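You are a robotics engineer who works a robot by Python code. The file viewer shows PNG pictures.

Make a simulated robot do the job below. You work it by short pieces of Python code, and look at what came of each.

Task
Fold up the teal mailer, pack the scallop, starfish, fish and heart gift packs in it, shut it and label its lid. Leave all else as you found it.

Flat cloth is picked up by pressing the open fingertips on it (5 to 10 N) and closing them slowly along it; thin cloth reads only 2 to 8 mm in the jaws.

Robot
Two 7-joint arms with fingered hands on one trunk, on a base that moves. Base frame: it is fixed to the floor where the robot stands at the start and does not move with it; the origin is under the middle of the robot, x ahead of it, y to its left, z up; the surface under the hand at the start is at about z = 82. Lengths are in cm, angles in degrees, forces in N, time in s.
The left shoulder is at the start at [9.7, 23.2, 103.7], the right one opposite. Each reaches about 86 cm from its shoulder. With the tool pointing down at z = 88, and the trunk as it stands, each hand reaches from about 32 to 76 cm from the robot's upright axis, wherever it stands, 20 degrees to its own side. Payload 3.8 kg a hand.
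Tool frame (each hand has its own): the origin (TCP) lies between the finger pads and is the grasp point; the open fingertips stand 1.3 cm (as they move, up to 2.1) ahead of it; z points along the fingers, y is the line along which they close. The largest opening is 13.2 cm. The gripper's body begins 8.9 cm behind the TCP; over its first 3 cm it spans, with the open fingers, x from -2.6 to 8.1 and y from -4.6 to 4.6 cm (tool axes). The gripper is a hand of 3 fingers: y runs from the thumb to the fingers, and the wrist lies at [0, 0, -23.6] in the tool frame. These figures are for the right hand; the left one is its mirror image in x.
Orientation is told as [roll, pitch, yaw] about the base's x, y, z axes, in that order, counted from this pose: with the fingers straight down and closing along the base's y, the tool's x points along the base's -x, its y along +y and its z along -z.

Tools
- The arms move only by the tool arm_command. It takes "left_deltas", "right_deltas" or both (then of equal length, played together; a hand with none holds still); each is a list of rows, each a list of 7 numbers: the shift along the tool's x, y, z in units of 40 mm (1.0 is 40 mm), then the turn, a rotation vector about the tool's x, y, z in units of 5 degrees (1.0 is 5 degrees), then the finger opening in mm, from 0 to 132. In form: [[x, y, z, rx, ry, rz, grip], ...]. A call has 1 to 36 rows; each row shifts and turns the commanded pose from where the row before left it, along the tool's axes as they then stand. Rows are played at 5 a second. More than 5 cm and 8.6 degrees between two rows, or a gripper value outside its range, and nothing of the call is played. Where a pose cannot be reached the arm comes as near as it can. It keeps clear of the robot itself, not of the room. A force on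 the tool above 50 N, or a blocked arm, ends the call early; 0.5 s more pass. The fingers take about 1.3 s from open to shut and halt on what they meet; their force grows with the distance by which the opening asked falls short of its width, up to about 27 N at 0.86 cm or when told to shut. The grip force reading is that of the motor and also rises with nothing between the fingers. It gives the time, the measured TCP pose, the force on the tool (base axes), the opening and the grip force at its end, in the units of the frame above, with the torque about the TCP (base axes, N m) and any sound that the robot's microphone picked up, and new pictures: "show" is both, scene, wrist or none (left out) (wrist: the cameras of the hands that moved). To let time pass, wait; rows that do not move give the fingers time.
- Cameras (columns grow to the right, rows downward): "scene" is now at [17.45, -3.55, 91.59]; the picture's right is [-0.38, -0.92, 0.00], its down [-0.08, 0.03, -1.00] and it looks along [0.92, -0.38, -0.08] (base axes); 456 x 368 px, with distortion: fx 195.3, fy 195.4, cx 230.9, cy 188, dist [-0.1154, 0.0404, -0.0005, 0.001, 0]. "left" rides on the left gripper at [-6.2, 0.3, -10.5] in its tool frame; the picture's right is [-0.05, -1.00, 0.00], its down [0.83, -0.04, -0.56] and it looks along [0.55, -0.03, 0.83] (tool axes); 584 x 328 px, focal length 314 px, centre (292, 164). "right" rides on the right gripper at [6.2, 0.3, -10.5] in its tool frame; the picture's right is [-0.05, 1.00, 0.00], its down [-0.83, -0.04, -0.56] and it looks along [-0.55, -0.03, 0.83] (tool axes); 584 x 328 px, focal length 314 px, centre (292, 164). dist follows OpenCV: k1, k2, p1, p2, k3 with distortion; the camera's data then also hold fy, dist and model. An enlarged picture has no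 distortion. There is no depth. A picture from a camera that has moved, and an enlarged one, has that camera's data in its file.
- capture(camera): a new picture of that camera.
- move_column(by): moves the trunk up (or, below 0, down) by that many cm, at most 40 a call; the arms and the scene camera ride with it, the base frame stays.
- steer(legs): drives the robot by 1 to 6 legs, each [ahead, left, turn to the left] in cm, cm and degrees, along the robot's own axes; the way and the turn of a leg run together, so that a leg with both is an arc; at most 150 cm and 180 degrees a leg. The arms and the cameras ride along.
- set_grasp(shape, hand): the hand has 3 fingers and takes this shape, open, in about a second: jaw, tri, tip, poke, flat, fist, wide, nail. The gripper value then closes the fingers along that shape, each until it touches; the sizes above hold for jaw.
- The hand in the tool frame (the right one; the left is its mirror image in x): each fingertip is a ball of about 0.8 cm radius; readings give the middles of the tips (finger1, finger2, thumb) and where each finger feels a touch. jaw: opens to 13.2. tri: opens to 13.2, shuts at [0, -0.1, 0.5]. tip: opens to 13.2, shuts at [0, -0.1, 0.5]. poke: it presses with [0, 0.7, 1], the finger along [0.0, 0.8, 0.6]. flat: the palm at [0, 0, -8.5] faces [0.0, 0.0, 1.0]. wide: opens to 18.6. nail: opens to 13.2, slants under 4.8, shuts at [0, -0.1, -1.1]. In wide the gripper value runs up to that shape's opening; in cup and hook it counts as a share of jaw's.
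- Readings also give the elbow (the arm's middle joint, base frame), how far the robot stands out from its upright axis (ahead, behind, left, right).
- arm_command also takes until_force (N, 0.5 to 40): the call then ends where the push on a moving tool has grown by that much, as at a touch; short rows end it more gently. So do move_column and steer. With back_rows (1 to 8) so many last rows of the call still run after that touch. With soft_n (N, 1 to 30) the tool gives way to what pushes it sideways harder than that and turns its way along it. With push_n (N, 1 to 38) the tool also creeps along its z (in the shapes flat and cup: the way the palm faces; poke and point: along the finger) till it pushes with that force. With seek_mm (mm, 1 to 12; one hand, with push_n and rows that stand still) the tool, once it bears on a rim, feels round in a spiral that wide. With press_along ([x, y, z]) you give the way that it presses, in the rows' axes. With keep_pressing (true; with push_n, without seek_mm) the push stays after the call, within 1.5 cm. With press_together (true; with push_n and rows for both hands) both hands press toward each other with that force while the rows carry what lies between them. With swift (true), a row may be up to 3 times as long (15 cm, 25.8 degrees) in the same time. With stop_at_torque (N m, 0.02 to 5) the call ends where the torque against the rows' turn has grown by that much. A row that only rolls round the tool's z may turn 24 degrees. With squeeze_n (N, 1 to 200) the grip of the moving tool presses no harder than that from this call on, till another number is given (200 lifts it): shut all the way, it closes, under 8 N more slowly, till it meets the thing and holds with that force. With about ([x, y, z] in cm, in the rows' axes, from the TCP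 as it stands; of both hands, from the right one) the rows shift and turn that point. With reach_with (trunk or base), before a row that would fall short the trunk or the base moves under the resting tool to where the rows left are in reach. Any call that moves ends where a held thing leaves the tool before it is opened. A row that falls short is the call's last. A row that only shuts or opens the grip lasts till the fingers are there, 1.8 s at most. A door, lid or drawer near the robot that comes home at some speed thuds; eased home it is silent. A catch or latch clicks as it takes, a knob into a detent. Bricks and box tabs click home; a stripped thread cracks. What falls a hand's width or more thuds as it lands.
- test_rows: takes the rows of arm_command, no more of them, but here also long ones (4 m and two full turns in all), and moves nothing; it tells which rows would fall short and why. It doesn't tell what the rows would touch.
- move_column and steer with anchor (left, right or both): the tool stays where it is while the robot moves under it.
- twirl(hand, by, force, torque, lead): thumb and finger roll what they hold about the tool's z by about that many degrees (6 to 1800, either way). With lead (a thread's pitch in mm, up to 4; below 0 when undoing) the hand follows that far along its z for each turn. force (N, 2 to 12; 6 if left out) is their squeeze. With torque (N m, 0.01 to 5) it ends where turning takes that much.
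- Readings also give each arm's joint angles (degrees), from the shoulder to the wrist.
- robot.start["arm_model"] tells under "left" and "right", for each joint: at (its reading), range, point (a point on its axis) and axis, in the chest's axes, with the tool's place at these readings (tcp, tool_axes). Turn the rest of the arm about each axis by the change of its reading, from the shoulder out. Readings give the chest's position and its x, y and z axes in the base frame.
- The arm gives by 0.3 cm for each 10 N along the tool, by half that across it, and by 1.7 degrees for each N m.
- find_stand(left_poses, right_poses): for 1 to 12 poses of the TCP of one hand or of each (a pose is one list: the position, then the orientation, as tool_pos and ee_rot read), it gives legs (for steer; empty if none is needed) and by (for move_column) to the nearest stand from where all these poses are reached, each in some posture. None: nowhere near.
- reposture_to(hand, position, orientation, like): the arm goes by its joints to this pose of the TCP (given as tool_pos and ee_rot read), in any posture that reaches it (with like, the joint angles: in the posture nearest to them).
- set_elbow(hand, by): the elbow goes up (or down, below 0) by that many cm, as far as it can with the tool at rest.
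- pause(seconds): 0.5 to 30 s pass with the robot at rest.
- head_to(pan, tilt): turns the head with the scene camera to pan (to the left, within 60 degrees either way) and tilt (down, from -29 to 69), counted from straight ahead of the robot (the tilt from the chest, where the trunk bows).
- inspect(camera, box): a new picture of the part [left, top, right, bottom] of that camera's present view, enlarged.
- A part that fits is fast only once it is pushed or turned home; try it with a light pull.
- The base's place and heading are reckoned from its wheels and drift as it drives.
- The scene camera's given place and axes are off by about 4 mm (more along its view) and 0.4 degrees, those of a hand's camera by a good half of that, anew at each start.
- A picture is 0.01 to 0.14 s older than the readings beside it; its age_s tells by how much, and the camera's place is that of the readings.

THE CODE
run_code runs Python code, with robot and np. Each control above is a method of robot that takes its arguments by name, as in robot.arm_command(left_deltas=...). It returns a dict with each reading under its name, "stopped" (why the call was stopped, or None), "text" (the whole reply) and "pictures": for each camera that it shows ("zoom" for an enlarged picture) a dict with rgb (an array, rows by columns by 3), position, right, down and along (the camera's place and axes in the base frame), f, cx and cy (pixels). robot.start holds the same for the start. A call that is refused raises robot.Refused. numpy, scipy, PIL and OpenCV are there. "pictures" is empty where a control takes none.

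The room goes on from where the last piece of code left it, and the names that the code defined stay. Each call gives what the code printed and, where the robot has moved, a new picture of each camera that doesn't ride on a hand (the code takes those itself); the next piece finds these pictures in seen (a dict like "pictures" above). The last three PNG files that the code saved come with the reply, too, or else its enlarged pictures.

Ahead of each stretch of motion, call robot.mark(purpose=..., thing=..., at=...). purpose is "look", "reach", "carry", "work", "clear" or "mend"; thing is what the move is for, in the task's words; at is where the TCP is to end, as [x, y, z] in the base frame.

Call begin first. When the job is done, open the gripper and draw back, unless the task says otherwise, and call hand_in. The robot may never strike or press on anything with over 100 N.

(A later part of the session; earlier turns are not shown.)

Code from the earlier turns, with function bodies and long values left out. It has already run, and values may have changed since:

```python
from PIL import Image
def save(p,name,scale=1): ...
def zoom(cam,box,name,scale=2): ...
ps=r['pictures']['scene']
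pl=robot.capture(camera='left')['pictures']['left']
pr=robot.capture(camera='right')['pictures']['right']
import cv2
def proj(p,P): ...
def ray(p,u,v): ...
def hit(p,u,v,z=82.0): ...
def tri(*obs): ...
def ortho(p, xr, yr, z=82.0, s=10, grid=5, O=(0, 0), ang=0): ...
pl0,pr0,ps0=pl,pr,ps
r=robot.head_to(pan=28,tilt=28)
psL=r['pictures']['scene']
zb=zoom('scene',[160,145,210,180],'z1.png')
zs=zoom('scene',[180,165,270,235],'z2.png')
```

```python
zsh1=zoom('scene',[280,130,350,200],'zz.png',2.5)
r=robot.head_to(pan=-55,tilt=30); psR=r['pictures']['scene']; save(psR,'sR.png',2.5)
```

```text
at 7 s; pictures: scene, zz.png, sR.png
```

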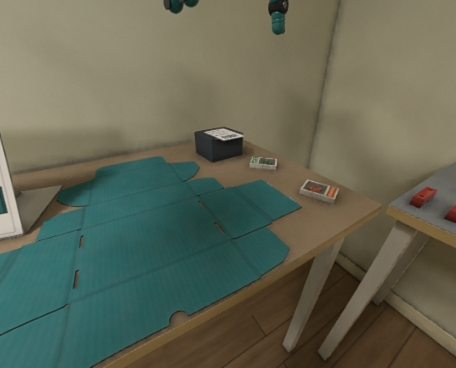

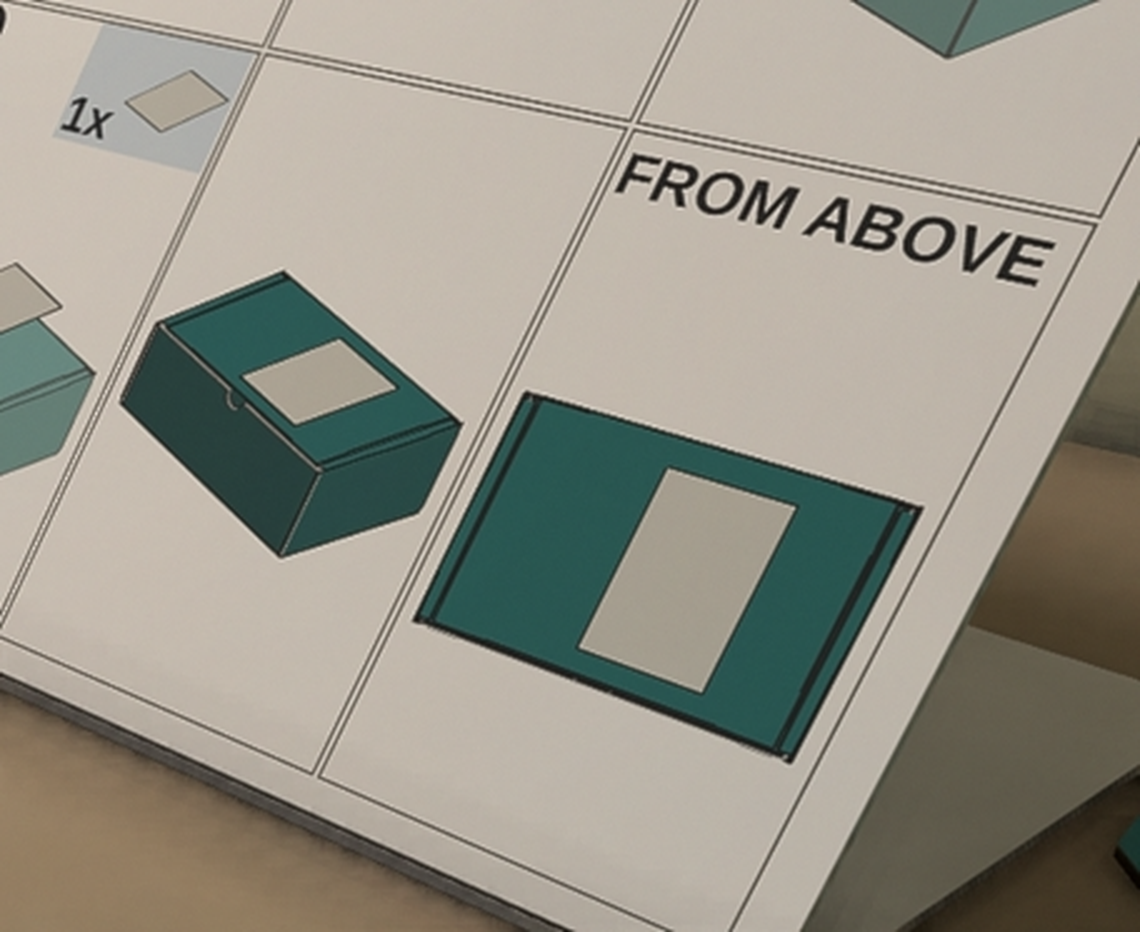

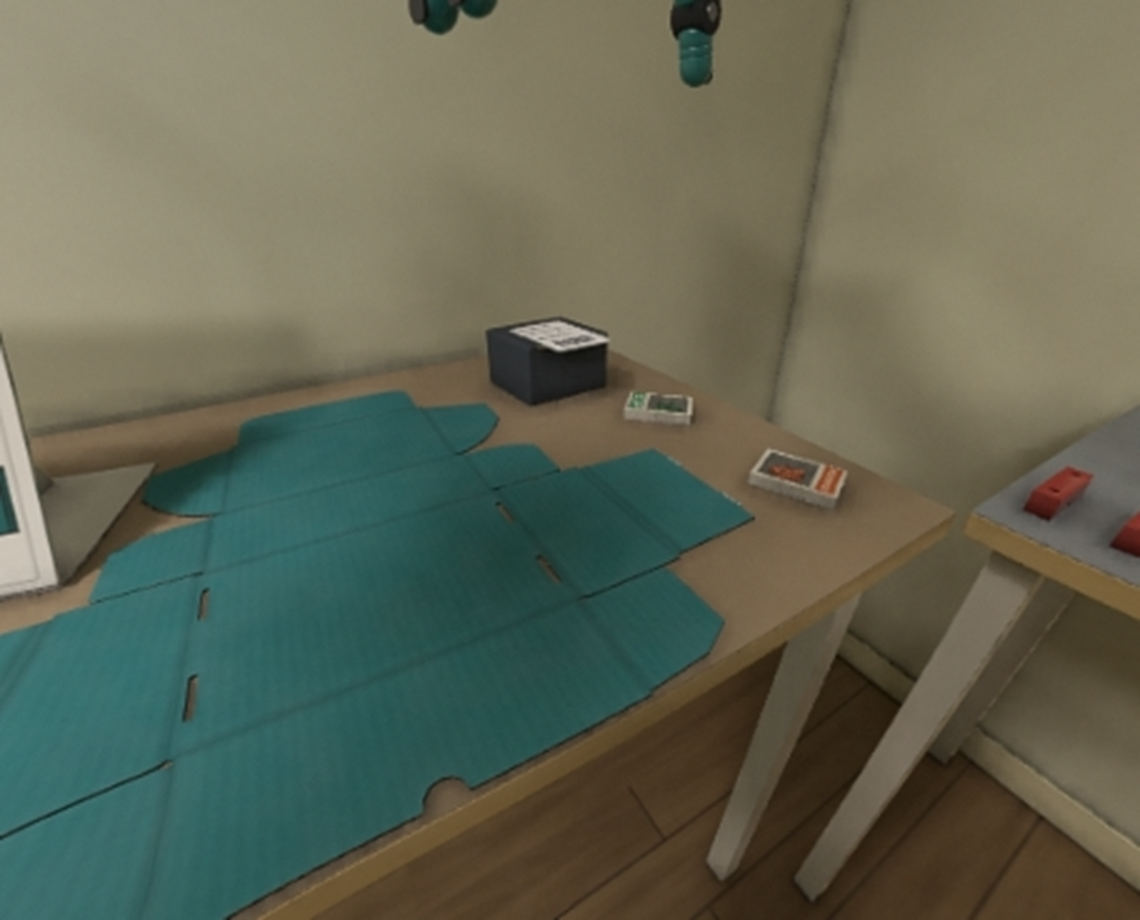

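```python
zo=zoom('scene',[240,145,350,215],'z1.png',2.5)
zd=zoom('scene',[185,115,255,170],'z2.png',2.5)
zdr=zoom('right',[100,170,220,290],'z3.png',2.5)
```

```text
at 7 s; pictures: z1.png, z2.png, z3.png
```

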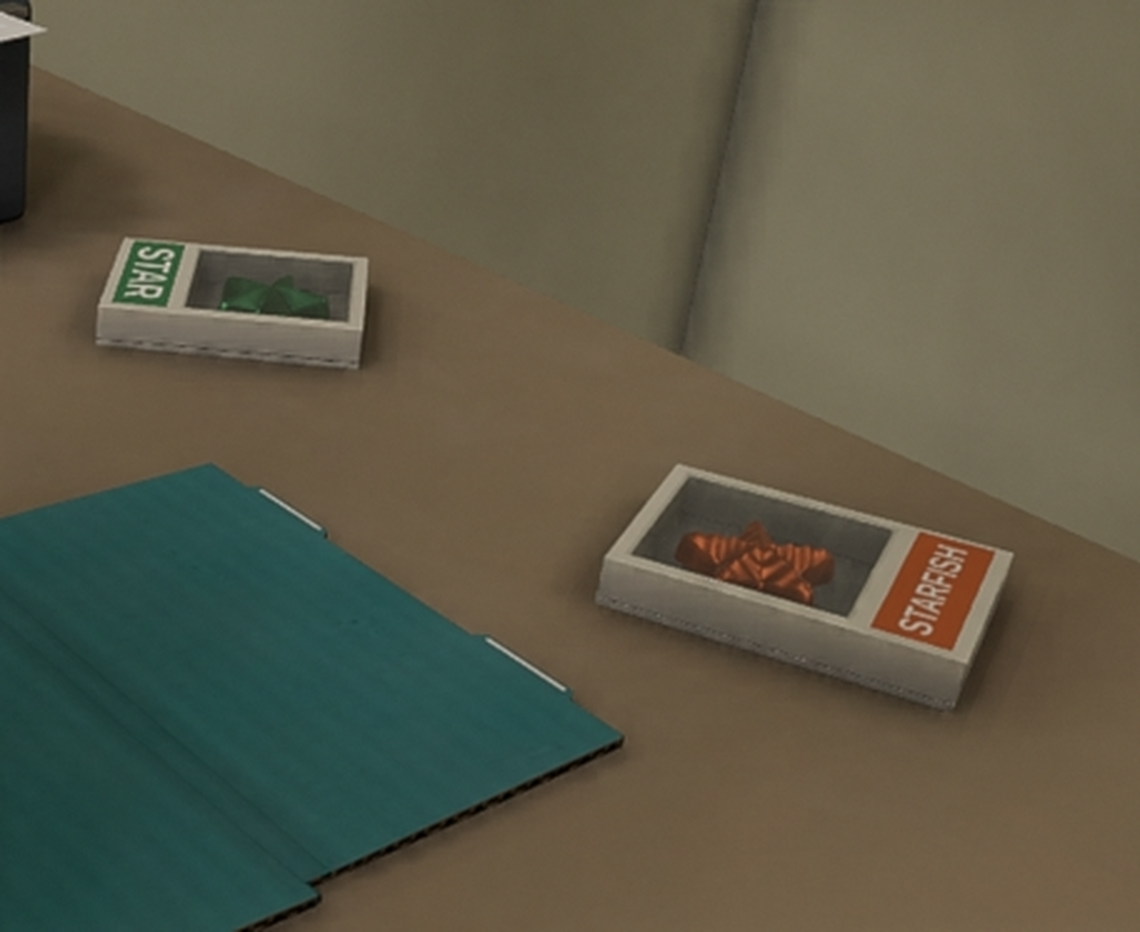

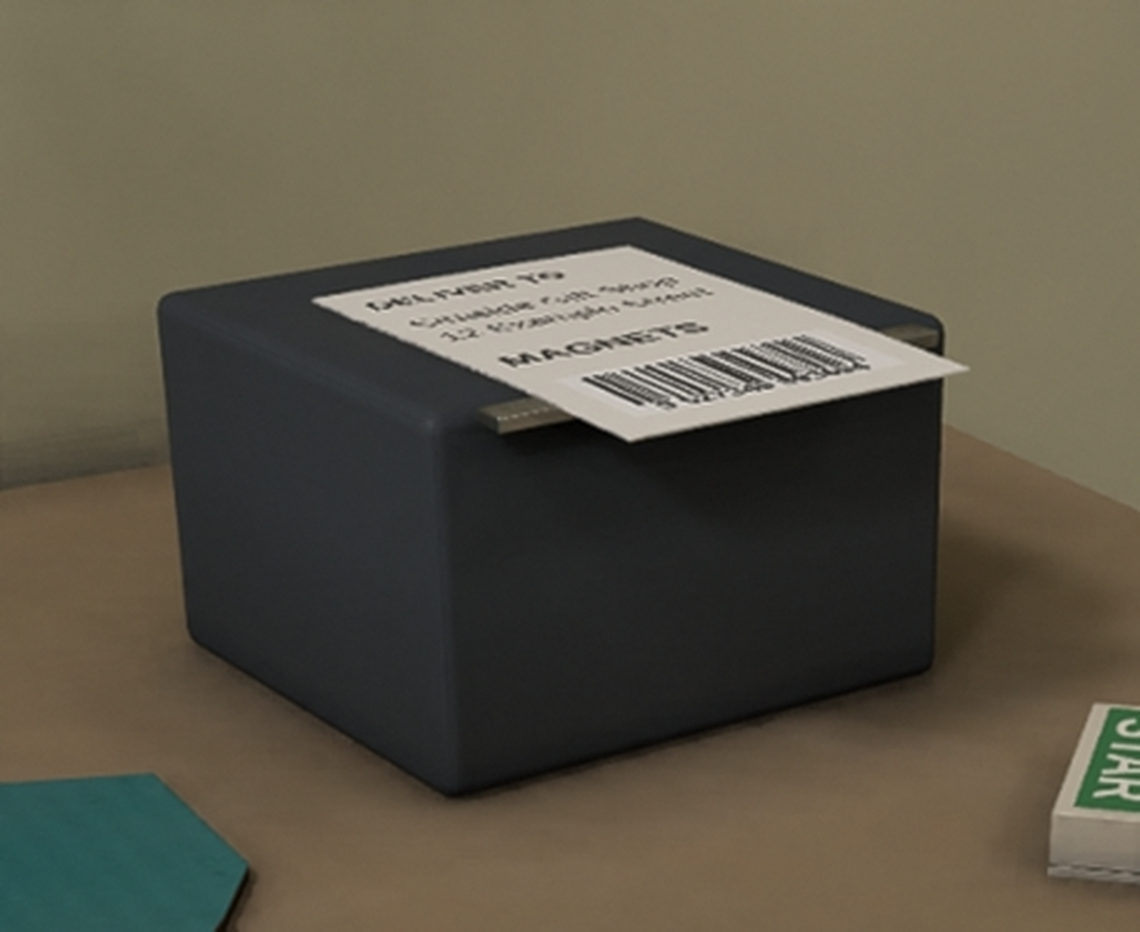

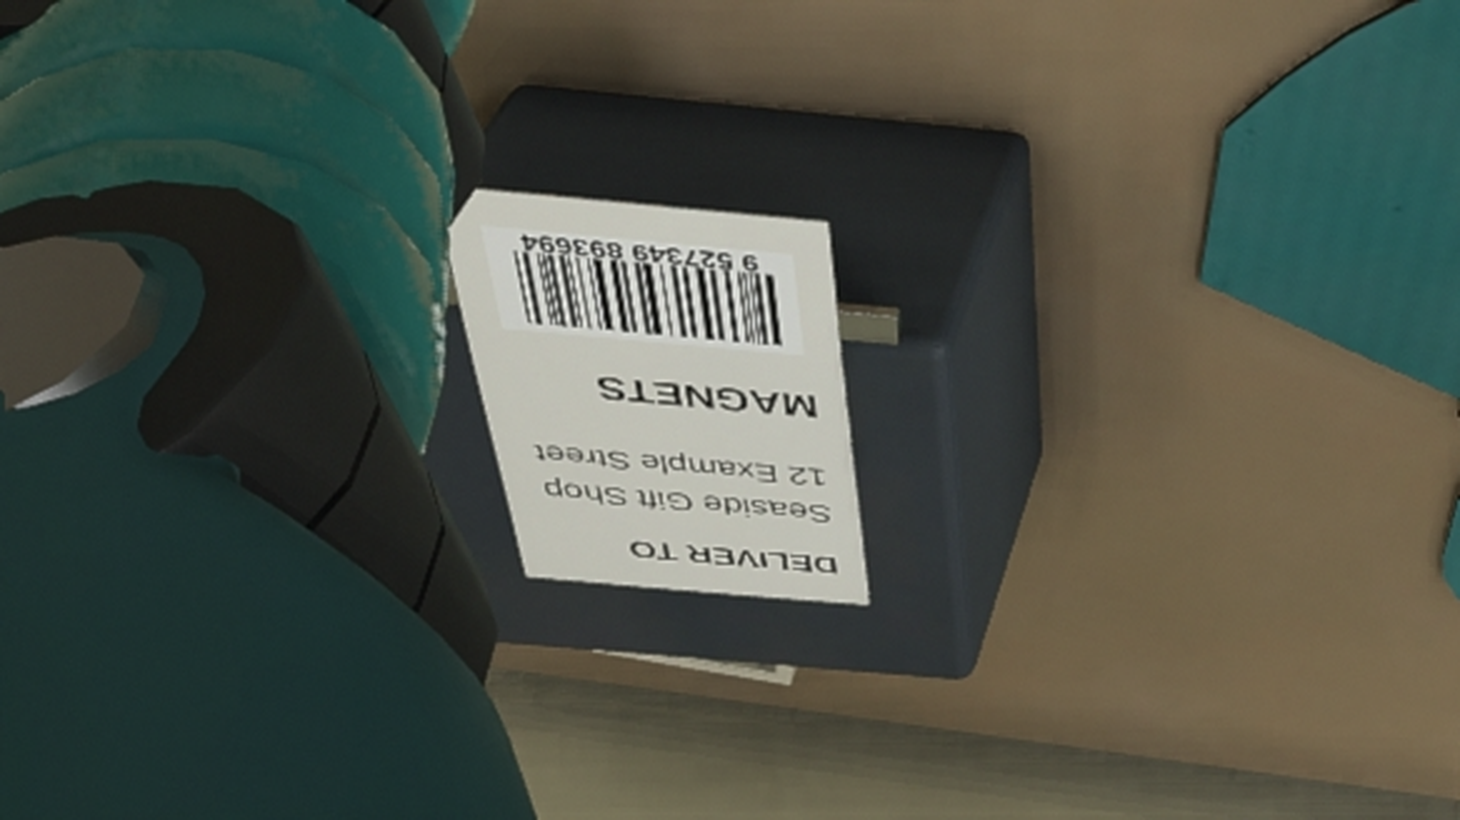

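```python
def tiles(cam,boxes):
    return [robot.inspect(camera=cam,box=list(b))['pictures']['zoom'] for b in boxes]
def mosaic(ps_,xr,yr,z=82.0,s=20,grid=0,O=(0,0),ang=0):
    out=None
    for p in ps_:
        q=dict(p); 
        im=ortho(q,xr,yr,z,s,0,O,ang)
        q['rgb']=np.full_like(np.asarray(p['rgb']),255); m=ortho(q,xr,yr,z,s,0,O,ang)[...,0]>254
        if out is None: out=np.zeros_like(im)
        out[m]=im[m]
    if grid:
        H,W=out.shape[:2]; ov=out.copy()
        for x in np.arange(np.ceil(xr[0]/grid)*grid,xr[1],grid):
            r_=int(round((xr[1]-x)*s)); cv2.line(ov,(0,r_),(W,r_),(255,255,0),1)
            for i_ in (out,ov): cv2.putText(i_,'%g'%x,(2,r_-2),0,0.45,(255,255,255),1)
        for y in np.arange(np.ceil(yr[0]/grid)*grid,yr[1],grid):
            c_=int(round((yr[1]-y)*s)); cv2.line(ov,(c_,0),(c_,H),(255,255,0),1)
            for i_ in (out,ov): cv2.putText(i_,'%g'%y,(c_+2,12),0,0.45,(255,255,255),1)
        out=cv2.addWeighted(out,0.75,ov,0.25,0)
    return out
TR=tiles('right',[(x,y,x+200,y+112) for x in (150,300,384) for y in (0,90,180)])
TL=tiles('left',[(x,y,x+200,y+112) for x in (60,200,384) for y in (0,90)])
TS=tiles('scene',[(x,y,x+124,y+100) for x in (0,100,200) for y in (135,210,268)])
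O=(44.0,-14.4); ang=-16.3
for n,T in (('r',TR),('l',TL),('s',TS)):
    Image.fromarray(mosaic(T,(-20,42),(-32,32),z=82.3,s=20,grid=5,O=O,ang=ang)).save('m%s.png'%n)
```

```text
at 7 s; pictures: mr.png, ml.png, ms.png
```

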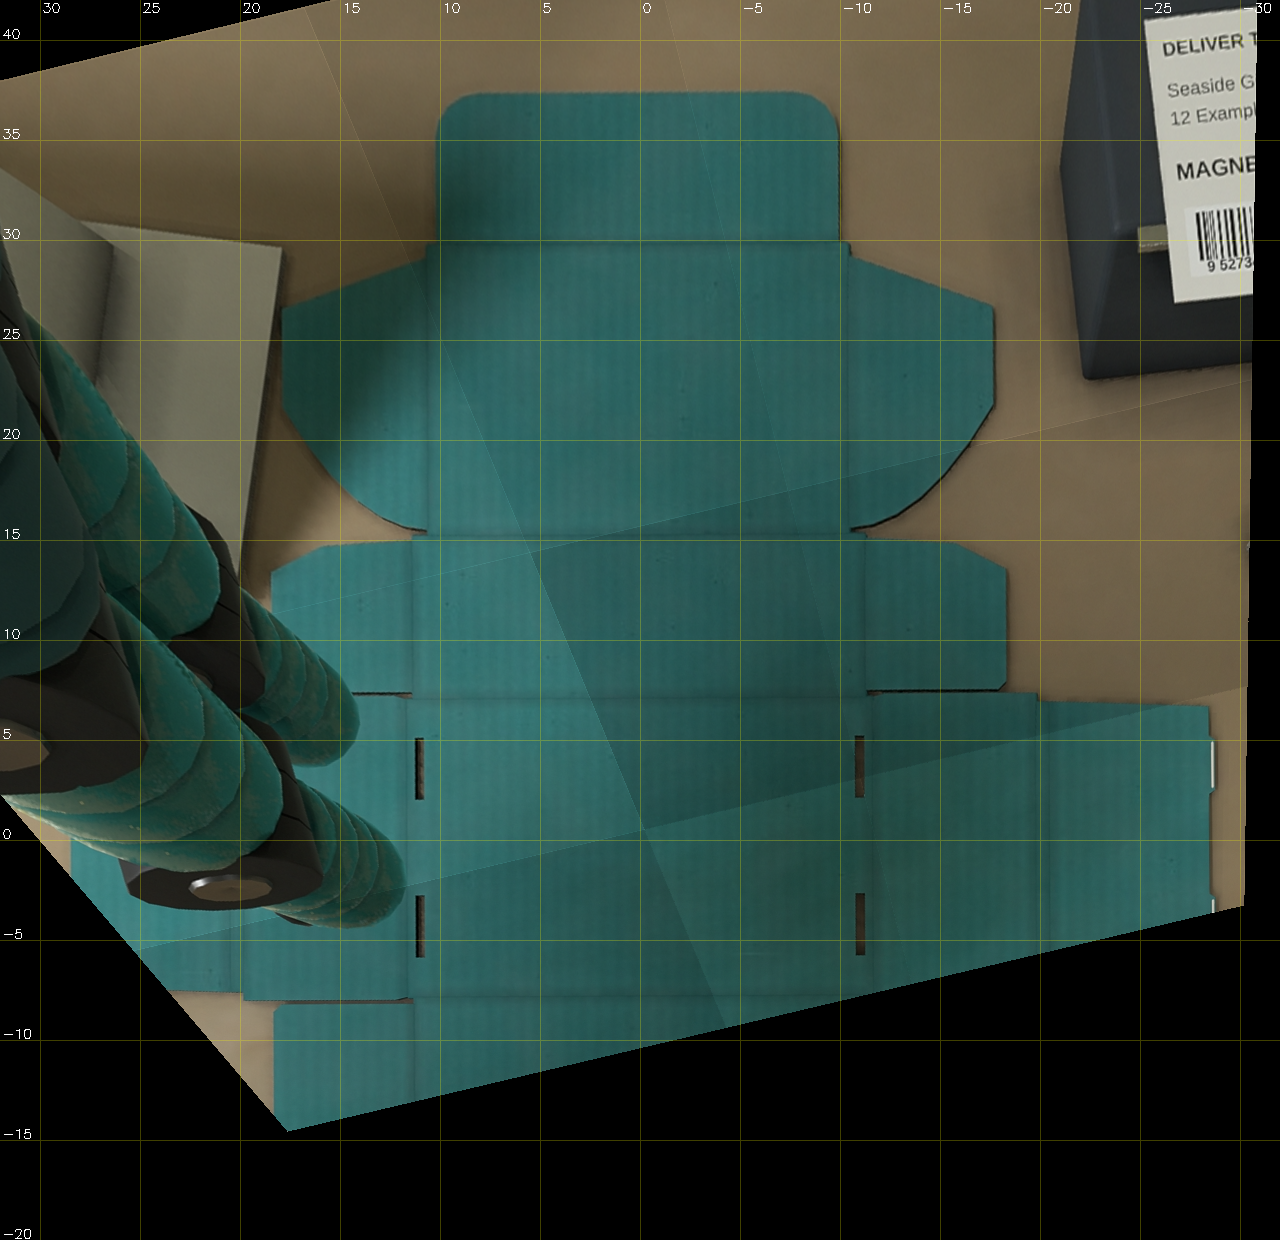

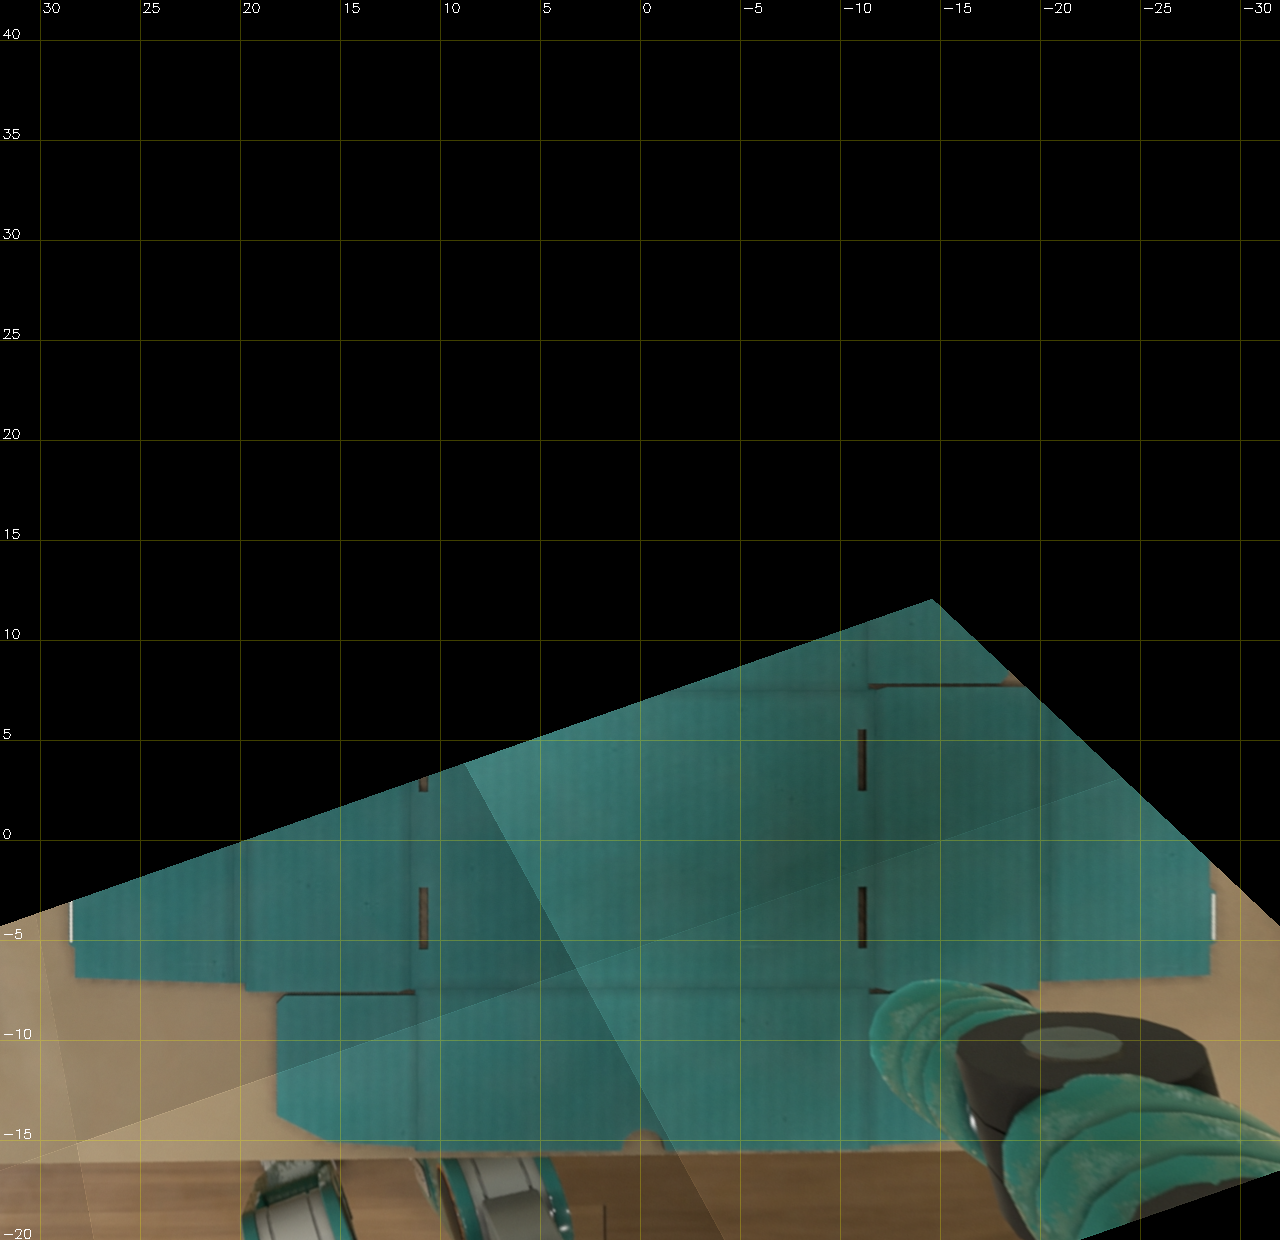

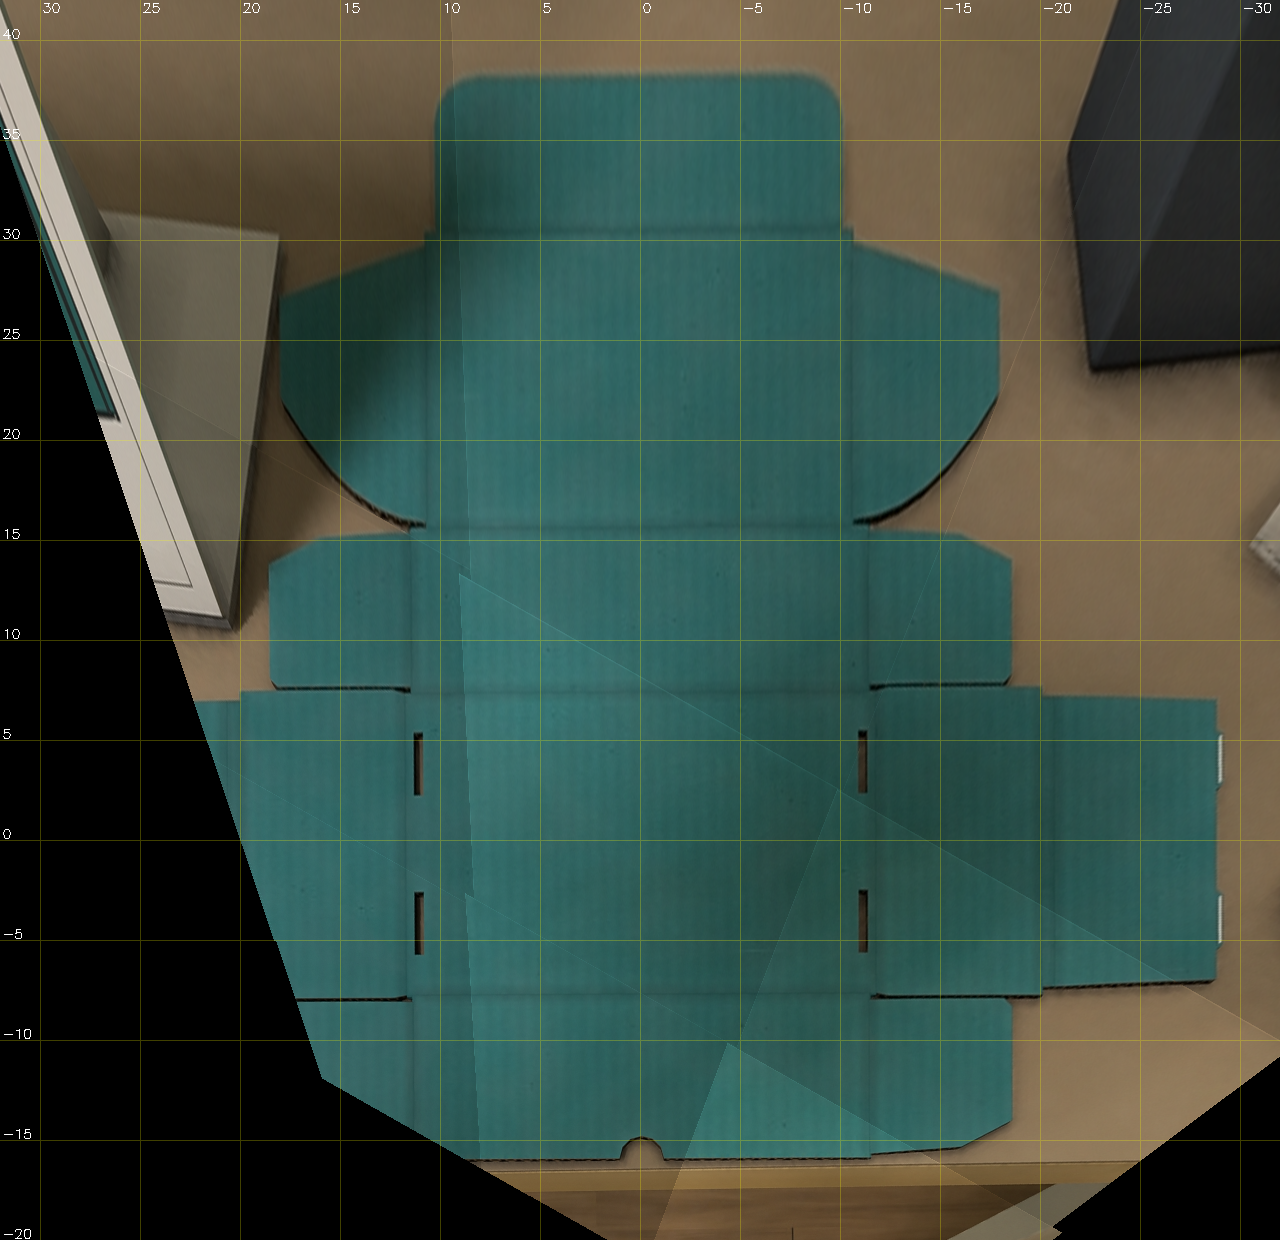

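```python
from scipy.spatial.transform import Rotation as Rot, Slerp
R0=np.diag([-1.,1,-1])
def rpy2R(e): return Rot.from_euler('xyz',e,degrees=True).as_matrix()@R0
def R2rpy(R): return Rot.from_matrix(R@R0).as_euler('xyz',degrees=True)
S={'last':r}
def upd(r):
    if 'left_tool_pos' in r: S['last']=r
    return r
def pose(h):
    r=S['last']; return np.array(r[h+'_tool_pos'],float), rpy2R(r[h+'_ee_rot'])
print(r.keys())
zoom('scene',[150,295,210,340],'z1.png',2.5)
zoom('scene',[155,0,210,30],'z2.png',2.5)
zoom('scene',[250,0,305,45],'z3.png',2.5)
```

```text
dict_keys(['stopped', 'text', 'time', 'left_tool_pos', 'left_ee_rot', 'left_ft_force', 'left_wrist_torque', 'left_opening', 'left_finger_force', 'left_shape', 'left_fingertips', 'left_joint angles', 'left_elbow', 'right_tool_pos', 'right_ee_rot', 'right_ft_force', 'right_wrist_torque', 'right_opening', 'right_finger_force', 'right_shape', 'right_fingertips', 'right_joint angles', 'right_elbow', 'trunk travel left (down, up)', 'robot x, y, heading', 'stands out', 'chest position', 'chest axes', 'head pan, tilt', 'cut short', 'pictures'])
at 7 s; pictures: z1.png, z2.png, z3.png
```

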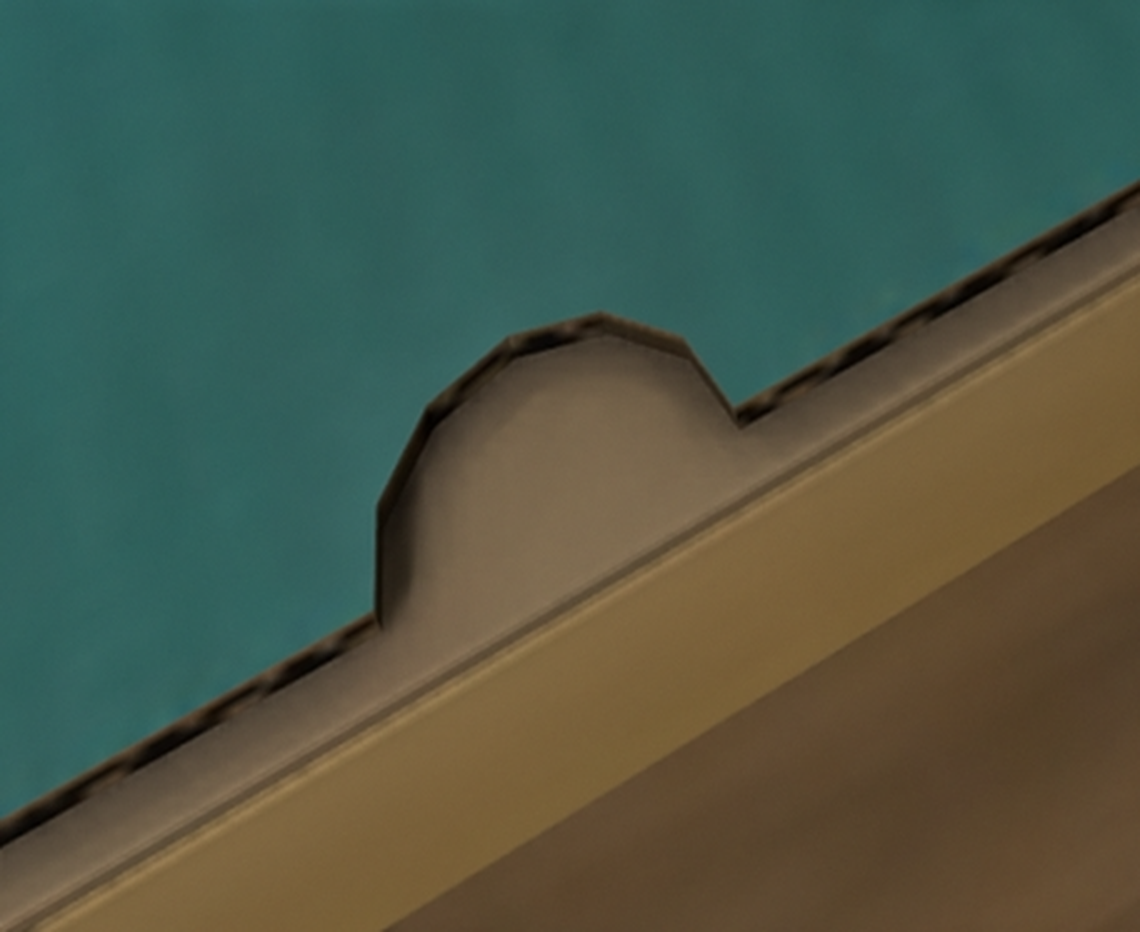

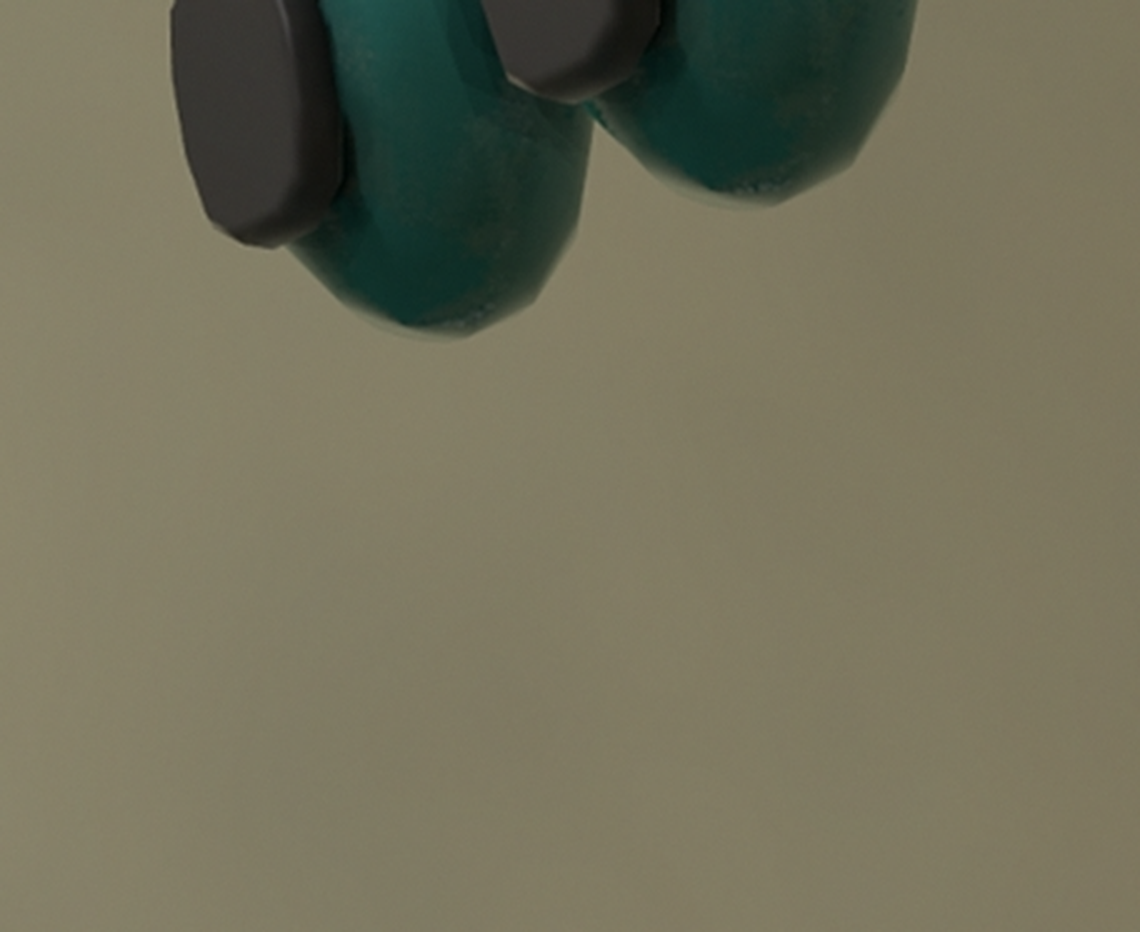

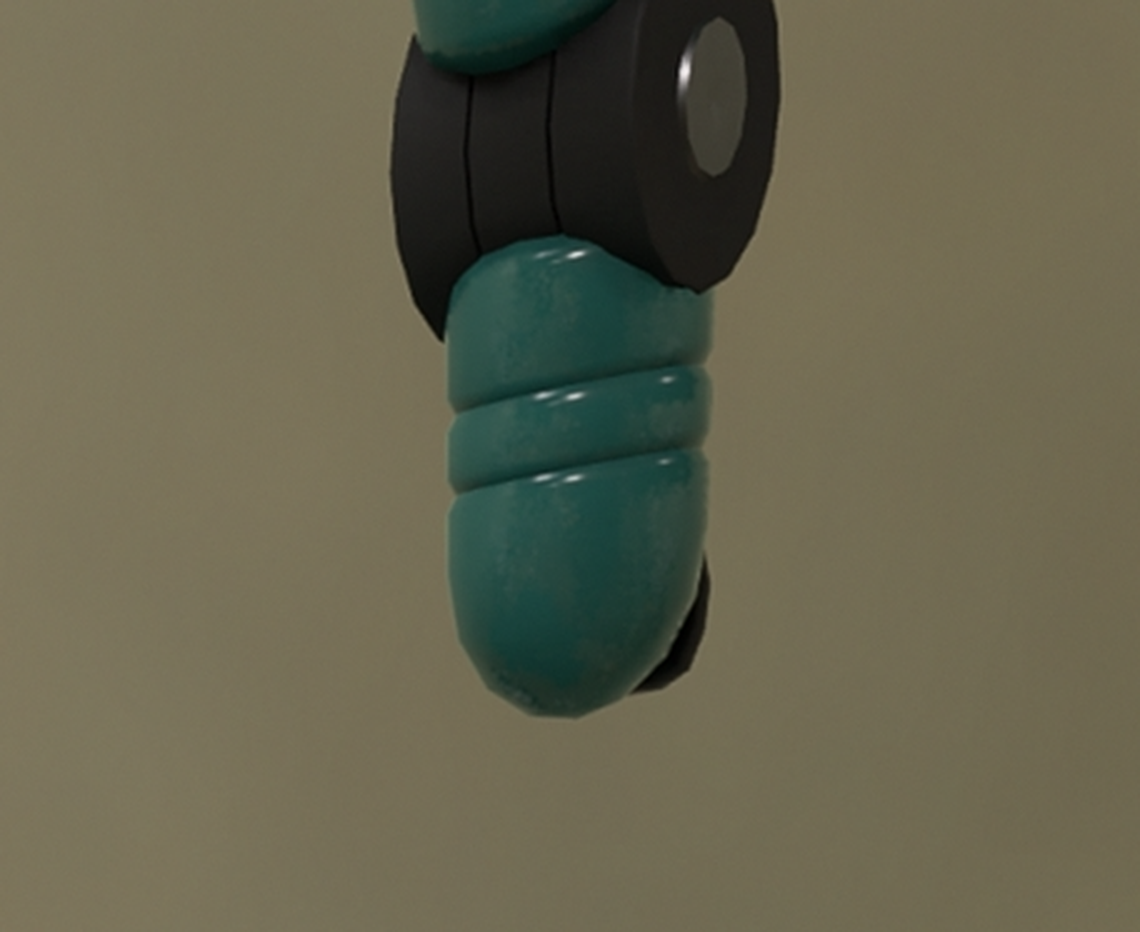

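```python
from scipy.optimize import least_squares
AM=robot.start['arm_model']
def fk_chest(h,q,pts=False):
    m=AM[h]; R=np.eye(3); t=np.zeros(3); P=[]
    dq=np.radians(np.asarray(q,float)-np.array(m['at']))
    for i in range(7):
        a=np.array(m['axis'][i]);a=a/np.linalg.norm(a); p=np.array(m['point'][i])
        P.append(R@p+t)
        K=np.array([[0,-a[2],a[1]],[a[2],0,-a[0]],[-a[1],a[0],0]])
        Ri=np.eye(3)+np.sin(dq[i])*K+(1-np.cos(dq[i]))*K@K
        t=R@(p-Ri@p)+t; R=R@Ri
    T=np.array(m['tool_axes']).T
    if pts: return R@np.array(m['tcp'])+t, R@T, np.array(P)
    return R@np.array(m['tcp'])+t, R@T
def chest():
    r=S['last']; return np.array(r['chest position']), np.array(r['chest axes']).T
def fk(h,q,ch=None,pts=False):
    c,C=ch or chest(); o=fk_chest(h,q,pts)
    if pts: return c+C@o[0],C@o[1],o[2]@C.T+c
    return c+C@o[0],C@o[1]
for h in ('left','right'):
    p,R=fk(h,S['last'][h+'_joint angles']); print(p,R2rpy(R),pose(h)[0])
def ik(h,p,R,q0,ch=None,w=0.004):
    rg=np.array(AM[h]['range']); mid=rg.mean(1); half=(rg[:,1]-rg[:,0])/2
    def f(q):
        pp,RR=fk(h,q,ch)
        return np.r_[pp-p,30*Rot.from_matrix(RR@R.T).as_rotvec(),w*(q-q0),0.3*((q-mid)/half)**5]
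    s=least_squares(f,np.clip(q0,rg[:,0]+.1,rg[:,1]-.1),bounds=(rg[:,0],rg[:,1]),max_nfev=60)
    return s.x,np.linalg.norm(s.fun[:3]),np.degrees(np.linalg.norm(s.fun[3:6])/30)
def toB0(P):
    c,s=np.cos(np.radians(-16.3)),np.sin(np.radians(-16.3)); d=np.asarray(P,float)-[43.85,-14.35,82]
    return np.round([c*d[0]+s*d[1],-s*d[0]+c*d[1],d[2]],2)
# sheet corners
print('sheet top right',[toB0(x) if i==0 else x for i,x in enumerate(tri((ps0,396/2.5,224/2.5),(psL,982/2.5,187/2.5),(robot.start['pictures']['scene'],143.5,107.5)))])
print('sheet bottom right',toB0(hit(ps0,370/2.5,545/2.5)),'bottom left',toB0(hit(psL,549/2.5,394/2.5)))
for n,p,pts,sc in (('fish',zb,[(187,386),(520,282),(705,348),(368,461)],2),('scallop',zs,[(88,436),(289,336),(533,464),(331,588)],2),('heart',zs,[(456,213),(591,143),(826,223),(698,308)],2),('starfish',zo,[(605,553),(680,464),(1014,552),(966,663)],2.5),('star',zo,[(98,304),(124,238),(368,258),(361,326)],2.5)):
    print(n,[toB0(hit(p,u/sc,v/sc,83.6)).tolist() for u,v in pts])
print('pack h',toB0(hit(zs,335/2,638/2,82)),[toB0(hit(zs,331/2,588/2,z)) for z in (83.2,83.4,83.6)])
for a,b in (((630,442),(828,222)),((311,299),(869,604)),((628,247),(526,576))):
    X,e=tri((zd,a[0]/2.5,a[1]/2.5),(zdr,b[0]/2.5,b[1]/2.5)); print('label',toB0(X),e)
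```

```text
[ 47.94658195   4.535024   115.24542372] [-0.32521287 -0.12423426  0.10294051] [ 48.     4.49 115.24]
[ 35.18462439 -26.28389081 111.87043064] [-0.16149758  0.05624976  0.11295319] [ 35.35 -26.22 111.84]
sheet top right [array([22.36, 18.05, 26.42]), array([0.8 , 0.85, 1.64])]
sheet bottom right [10.99 20.36  0.  ] bottom left [17.05 61.93  0.  ]
fish [[-0.82, 66.33, 1.6], [6.68, 66.8, 1.6], [6.94, 61.23, 1.6], [-0.53, 60.87, 1.6]]
scallop [[-11.22, 40.81, 1.6], [-5.73, 40.97, 1.6], [-5.55, 33.55, 1.6], [-11.02, 33.42, 1.6]]
heart [[1.12, 42.66, 1.6], [6.57, 43.05, 1.6], [7.18, 35.67, 1.6], [1.66, 35.22, 1.6]]
starfish [[-2.73, -32.25, 1.6], [-0.53, -37.16, 1.6], [-7.26, -40.33, 1.6], [-9.62, -35.28, 1.6]]
star [[14.8, -30.41, 1.6], [18.78, -34.11, 1.6], [13.7, -39.64, 1.6], [9.82, -35.99, 1.6]]
pack h [-10.67  33.82   0.  ] [array([-10.7 ,  33.82,   1.2 ]), array([-10.86,  33.62,   1.4 ]), array([-11.02,  33.42,   1.6 ])]
label [ 19.81 -24.55   7.9 ] [0.05 0.05]
label [ 30.95 -23.27   8.12] [0.03 0.03]
label [ 31.8 -30.8   8.1] [0.04 0.04]
at 7 s; pictures: none, as the robot has not moved
```

```python
print('wall foot',[toB0(hit(psR,u/2.5,v/2.5,0)) for u,v in ((970,762),(1130,880),(840,660))])
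print('table corner',toB0(hit(psR,953/2.5,512/2.5)),'next table',toB0(hit(psR,972/2.5,515/2.5)),toB0(hit(psR,1139/2.5,578/2.5)))
print('legs',[toB0(hit(psR,u/2.5,v/2.5,0)) for u,v in ((722,880),(812,898))],[toB0(hit(psL,u/2.5,v/2.5,0)) for u,v in ((447,810),(475,735))])
print('back wall',[toB0(hit(pr0,u/2,v/2,82)) for u,v in ((300,545),(900,625))])
print('robot',toB0([0,0,0]))
print(robot.steer.__doc__, robot.test_rows.__doc__, [a for a in dir(robot) if not a.startswith('_')])
```

```text
wall foot [array([ -23.88, -101.74,  -82.  ]), array([ -46.49, -103.6 ,  -82.  ]), array([   8.93, -100.86,  -82.  ])]
table corner [-15.19 -45.24   0.  ] next table [-16.34 -46.28   0.  ] [-26.7  -48.23   0.  ]
legs [array([-11.28, -39.46, -82.  ]), array([-21.4 , -51.34, -82.  ])] [array([-11.77,  65.37, -82.  ]), array([  2.48,  75.2 , -82.  ])]
back wall [array([ 47.21, -31.  ,   0.  ]), array([45.76, 34.25,  0.  ])]
robot [-46.12   1.47 -82.  ]
None None ['Refused', 'start']
at 7 s; pictures: none, as the robot has not moved
```

```python
def unit(a): a=np.asarray(a,float); return a/np.linalg.norm(a)
def Rz(a): return Rot.from_euler('z',a,degrees=True).as_matrix()
def Rx(a): return Rot.from_euler('x',a,degrees=True).as_matrix()
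def Ry(a): return Rot.from_euler('y',a,degrees=True).as_matrix()
def mkR(z,y):
    z=unit(z); y=np.asarray(y,float); y=unit(y-z*(y@z)); return np.stack([np.cross(y,z),y,z],1)
def row(p0,Ra,p1,Rb,g):
    return [float(x) for x in np.r_[Ra.T@(p1-p0)/4, np.degrees(Rot.from_matrix(Ra.T@Rb).as_rotvec())/5, np.clip(g*10,0,186)]]
def interp(p0,Ra,p1,Rb,t):
    return p0+(p1-p0)*t, Ra@Rot.from_rotvec(t*Rot.from_matrix(Ra.T@Rb).as_rotvec()).as_matrix()
def angd(Ra,Rb): return np.degrees(np.linalg.norm(Rot.from_matrix(Ra.T@Rb).as_rotvec()))
def longrows(h,W,start=None):
    p,R=start or pose(h); out=[]
    for q,Q,g in W: out.append(row(p,R,np.asarray(q,float),Q,g)); p,R=np.asarray(q,float),Q
    return out
def test(h,W):
    r=robot.test_rows(**{h+'_deltas':longrows(h,W)}); return r['text']
Z=82.0
for D in (46,50,54):
    for yaw,tx,ty in ((90,25,0),(90,25,25),(60,35,0),(90,0,30)):
        # right hand, fingers toward robot; tilt wrist toward the robot by tx and to the right by ty
        R=Rx(ty)@Ry(-tx)@Rz(yaw)@R0
        print(D,yaw,tx,ty,np.round(R[:,2],2),test('right',[((D-15,-12,95),R,4),((D-15,-5,82),R,4)])[:260].replace('\n',' | '))
```

```text
46 90 25 0 [ 0.42  0.   -0.91] right hand would fall short: row 1, 2 (row 1: joint 4, 6 at its end (1 is at the shoulder); short by 8.2 cm and 33.0 degrees; the last pose is in reach with the trunk moved by -35.0 cm; with reach_with the robot looks for a place from which the rows are in rea
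46 90 25 25 [ 0.42  0.38 -0.82] right hand would fall short: row 1, 2 (row 1: joint 4, 6 at its end (1 is at the shoulder); short by 11.6 cm and 47.0 degrees; another posture of the arm reaches the last pose; with reach_with the robot looks for a place from which the rows are in reach) | right
46 60 35 0 [ 0.57  0.   -0.82] right hand would fall short: row 1, 2 (row 1: joint 4, 6 at its end (1 is at the shoulder); short by 11.1 cm and 34.0 degrees; the last pose is in reach with the trunk moved by -35.0 cm; with reach_with the robot looks for a place from which the rows are in re
46 90 0 30 [ 0.    0.5  -0.87] every row is in reach | right fingertips at the last pose, as now bent (base frame): [[23.5, -5.8, 81.0], [23.5, -3.7, 82.3], [38.4, -4.8, 81.8]]
50 90 25 0 [ 0.42  0.   -0.91] every row is in reach | right fingertips at the last pose, as now bent (base frame): [[28.4, -6.2, 78.5], [28.4, -3.8, 78.5], [41.8, -5.0, 84.9]]
50 90 25 25 [ 0.42  0.38 -0.82] right hand would fall short: row 1, 2 (row 1: joint 4, 6 at its end (1 is at the shoulder); short by 8.1 cm and 33.0 degrees; another posture of the arm reaches the last pose; with reach_with the robot looks for a place from which the rows are in reach) | right 
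50 60 35 0 [ 0.57  0.   -0.82] right hand would fall short: row 1, 2 (row 1: joint 4, 6 at its end (1 is at the shoulder); short by 7.9 cm and 25.0 degrees; another posture of the arm reaches the last pose; with reach_with the robot looks for a place from which the rows are in reach) | right 
50 90 0 30 [ 0.    0.5  -0.87] every row is in reach | right fingertips at the last pose, as now bent (base frame): [[27.5, -5.8, 81.1], [27.5, -3.7, 82.3], [42.4, -4.8, 81.8]]
54 90 25 0 [ 0.42  0.   -0.91] every row is in reach | right fingertips at the last pose, as now bent (base frame): [[32.4, -6.2, 78.5], [32.4, -3.8, 78.5], [45.8, -5.0, 84.9]]
54 90 25 25 [ 0.42  0.38 -0.82] every row is in reach | right fingertips at the last pose, as now bent (base frame): [[32.4, -4.5, 78.3], [32.4, -2.4, 79.4], [45.8, -6.2, 84.7]]
54 60 35 0 [ 0.57  0.   -0.82] every row is in reach | right fingertips at the last pose, as now bent (base frame): [[33.4, -2.3, 77.7], [34.4, -0.2, 78.4], [44.4, -8.7, 85.5]]
54 90 0 30 [ 0.    0.5  -0.87] every row is in reach | right fingertips at the last pose, as now bent (base frame): [[31.5, -5.8, 81.1], [31.5, -3.7, 82.3], [46.4, -4.8, 81.8]]
at 7 s; pictures: scene
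```

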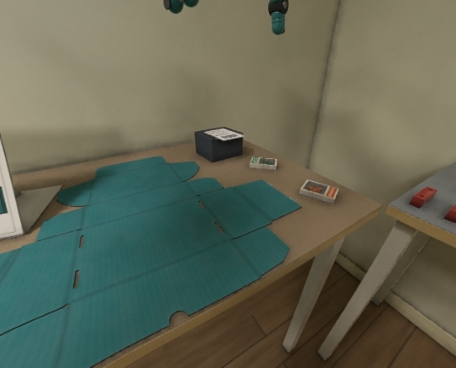

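```python
robot.mark(purpose='reach',thing='teal mailer',at=[29.3,-5.4,115.2])
r=upd(robot.steer(legs=[[-18.3,1.2,-16.2]])); print(r['text'])
r=upd(robot.head_to(pan=0,tilt=28)); ps=r['pictures']['scene']
print(r['robot x, y, heading'],ps['position'])
TS=tiles('scene',[(x,y,x+124,y+100) for x in (60,166,272) for y in (130,200)])
O=(43.85,-14.35)
Image.fromarray(mosaic(TS,(-20,42),(-36,36),z=82.16,s=18,grid=5,O=O,ang=-16.3)).save('ms.png')
```

```text
time: 9.2
left_tool_pos: [29.63, -5.29, 115.31]
left_ee_rot: [-0.2, -0.2, -16.2]
left_ft_force: [0.6, 0.1, -0.2]
left_wrist_torque: [0.02, -0.01, -0.01]
left_opening: 13.19
left_finger_force: 0.0
left_shape: jaw
left_fingertips: [[-1.13, 7.43, 0.51], [1.27, 7.49, 0.46], [0.05, -7.48, 0.44]]
left_joint angles: [111.4, 39.8, -64.2, 77.6, -76.0, 106.5, -24.4]
left_elbow: [22.79, 22.32, 129.76]
right_tool_pos: [8.82, -31.35, 111.78]
right_ee_rot: [-0.2, 0.1, -16.3]
right_ft_force: [0.4, 0.4, -0.4]
right_wrist_torque: [0.04, 0.01, 0.01]
right_opening: 13.17
right_finger_force: 0.0
right_shape: jaw
right_fingertips: [[1.21, 7.43, 0.49], [-1.17, 7.4, 0.54], [0.04, -7.51, 0.45]]
right_joint angles: [77.6, 75.1, -30.7, 119.7, 109.9, -115.6, -22.6]
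right_elbow: [-10.11, -50.34, 121.85]
trunk travel left (down, up): [-47.3, 0.9]
robot x, y, heading: [-17.86, 3.79, -16.3]
stands out: [56.7, 28.0, 36.3, 57.0]
chest position: [-18.68, 3.92, 117.69]
chest axes: [[0.947, -0.2759, -0.1646], [0.2797, 0.9601, 0.0], [0.158, -0.0461, 0.9864]]
head pan, tilt: [-45.9, 30.1]
[-17.88, 3.8, -16.3] [  1.5   -1.85 105.92]
at 11 s; pictures: scene, ms.png
```

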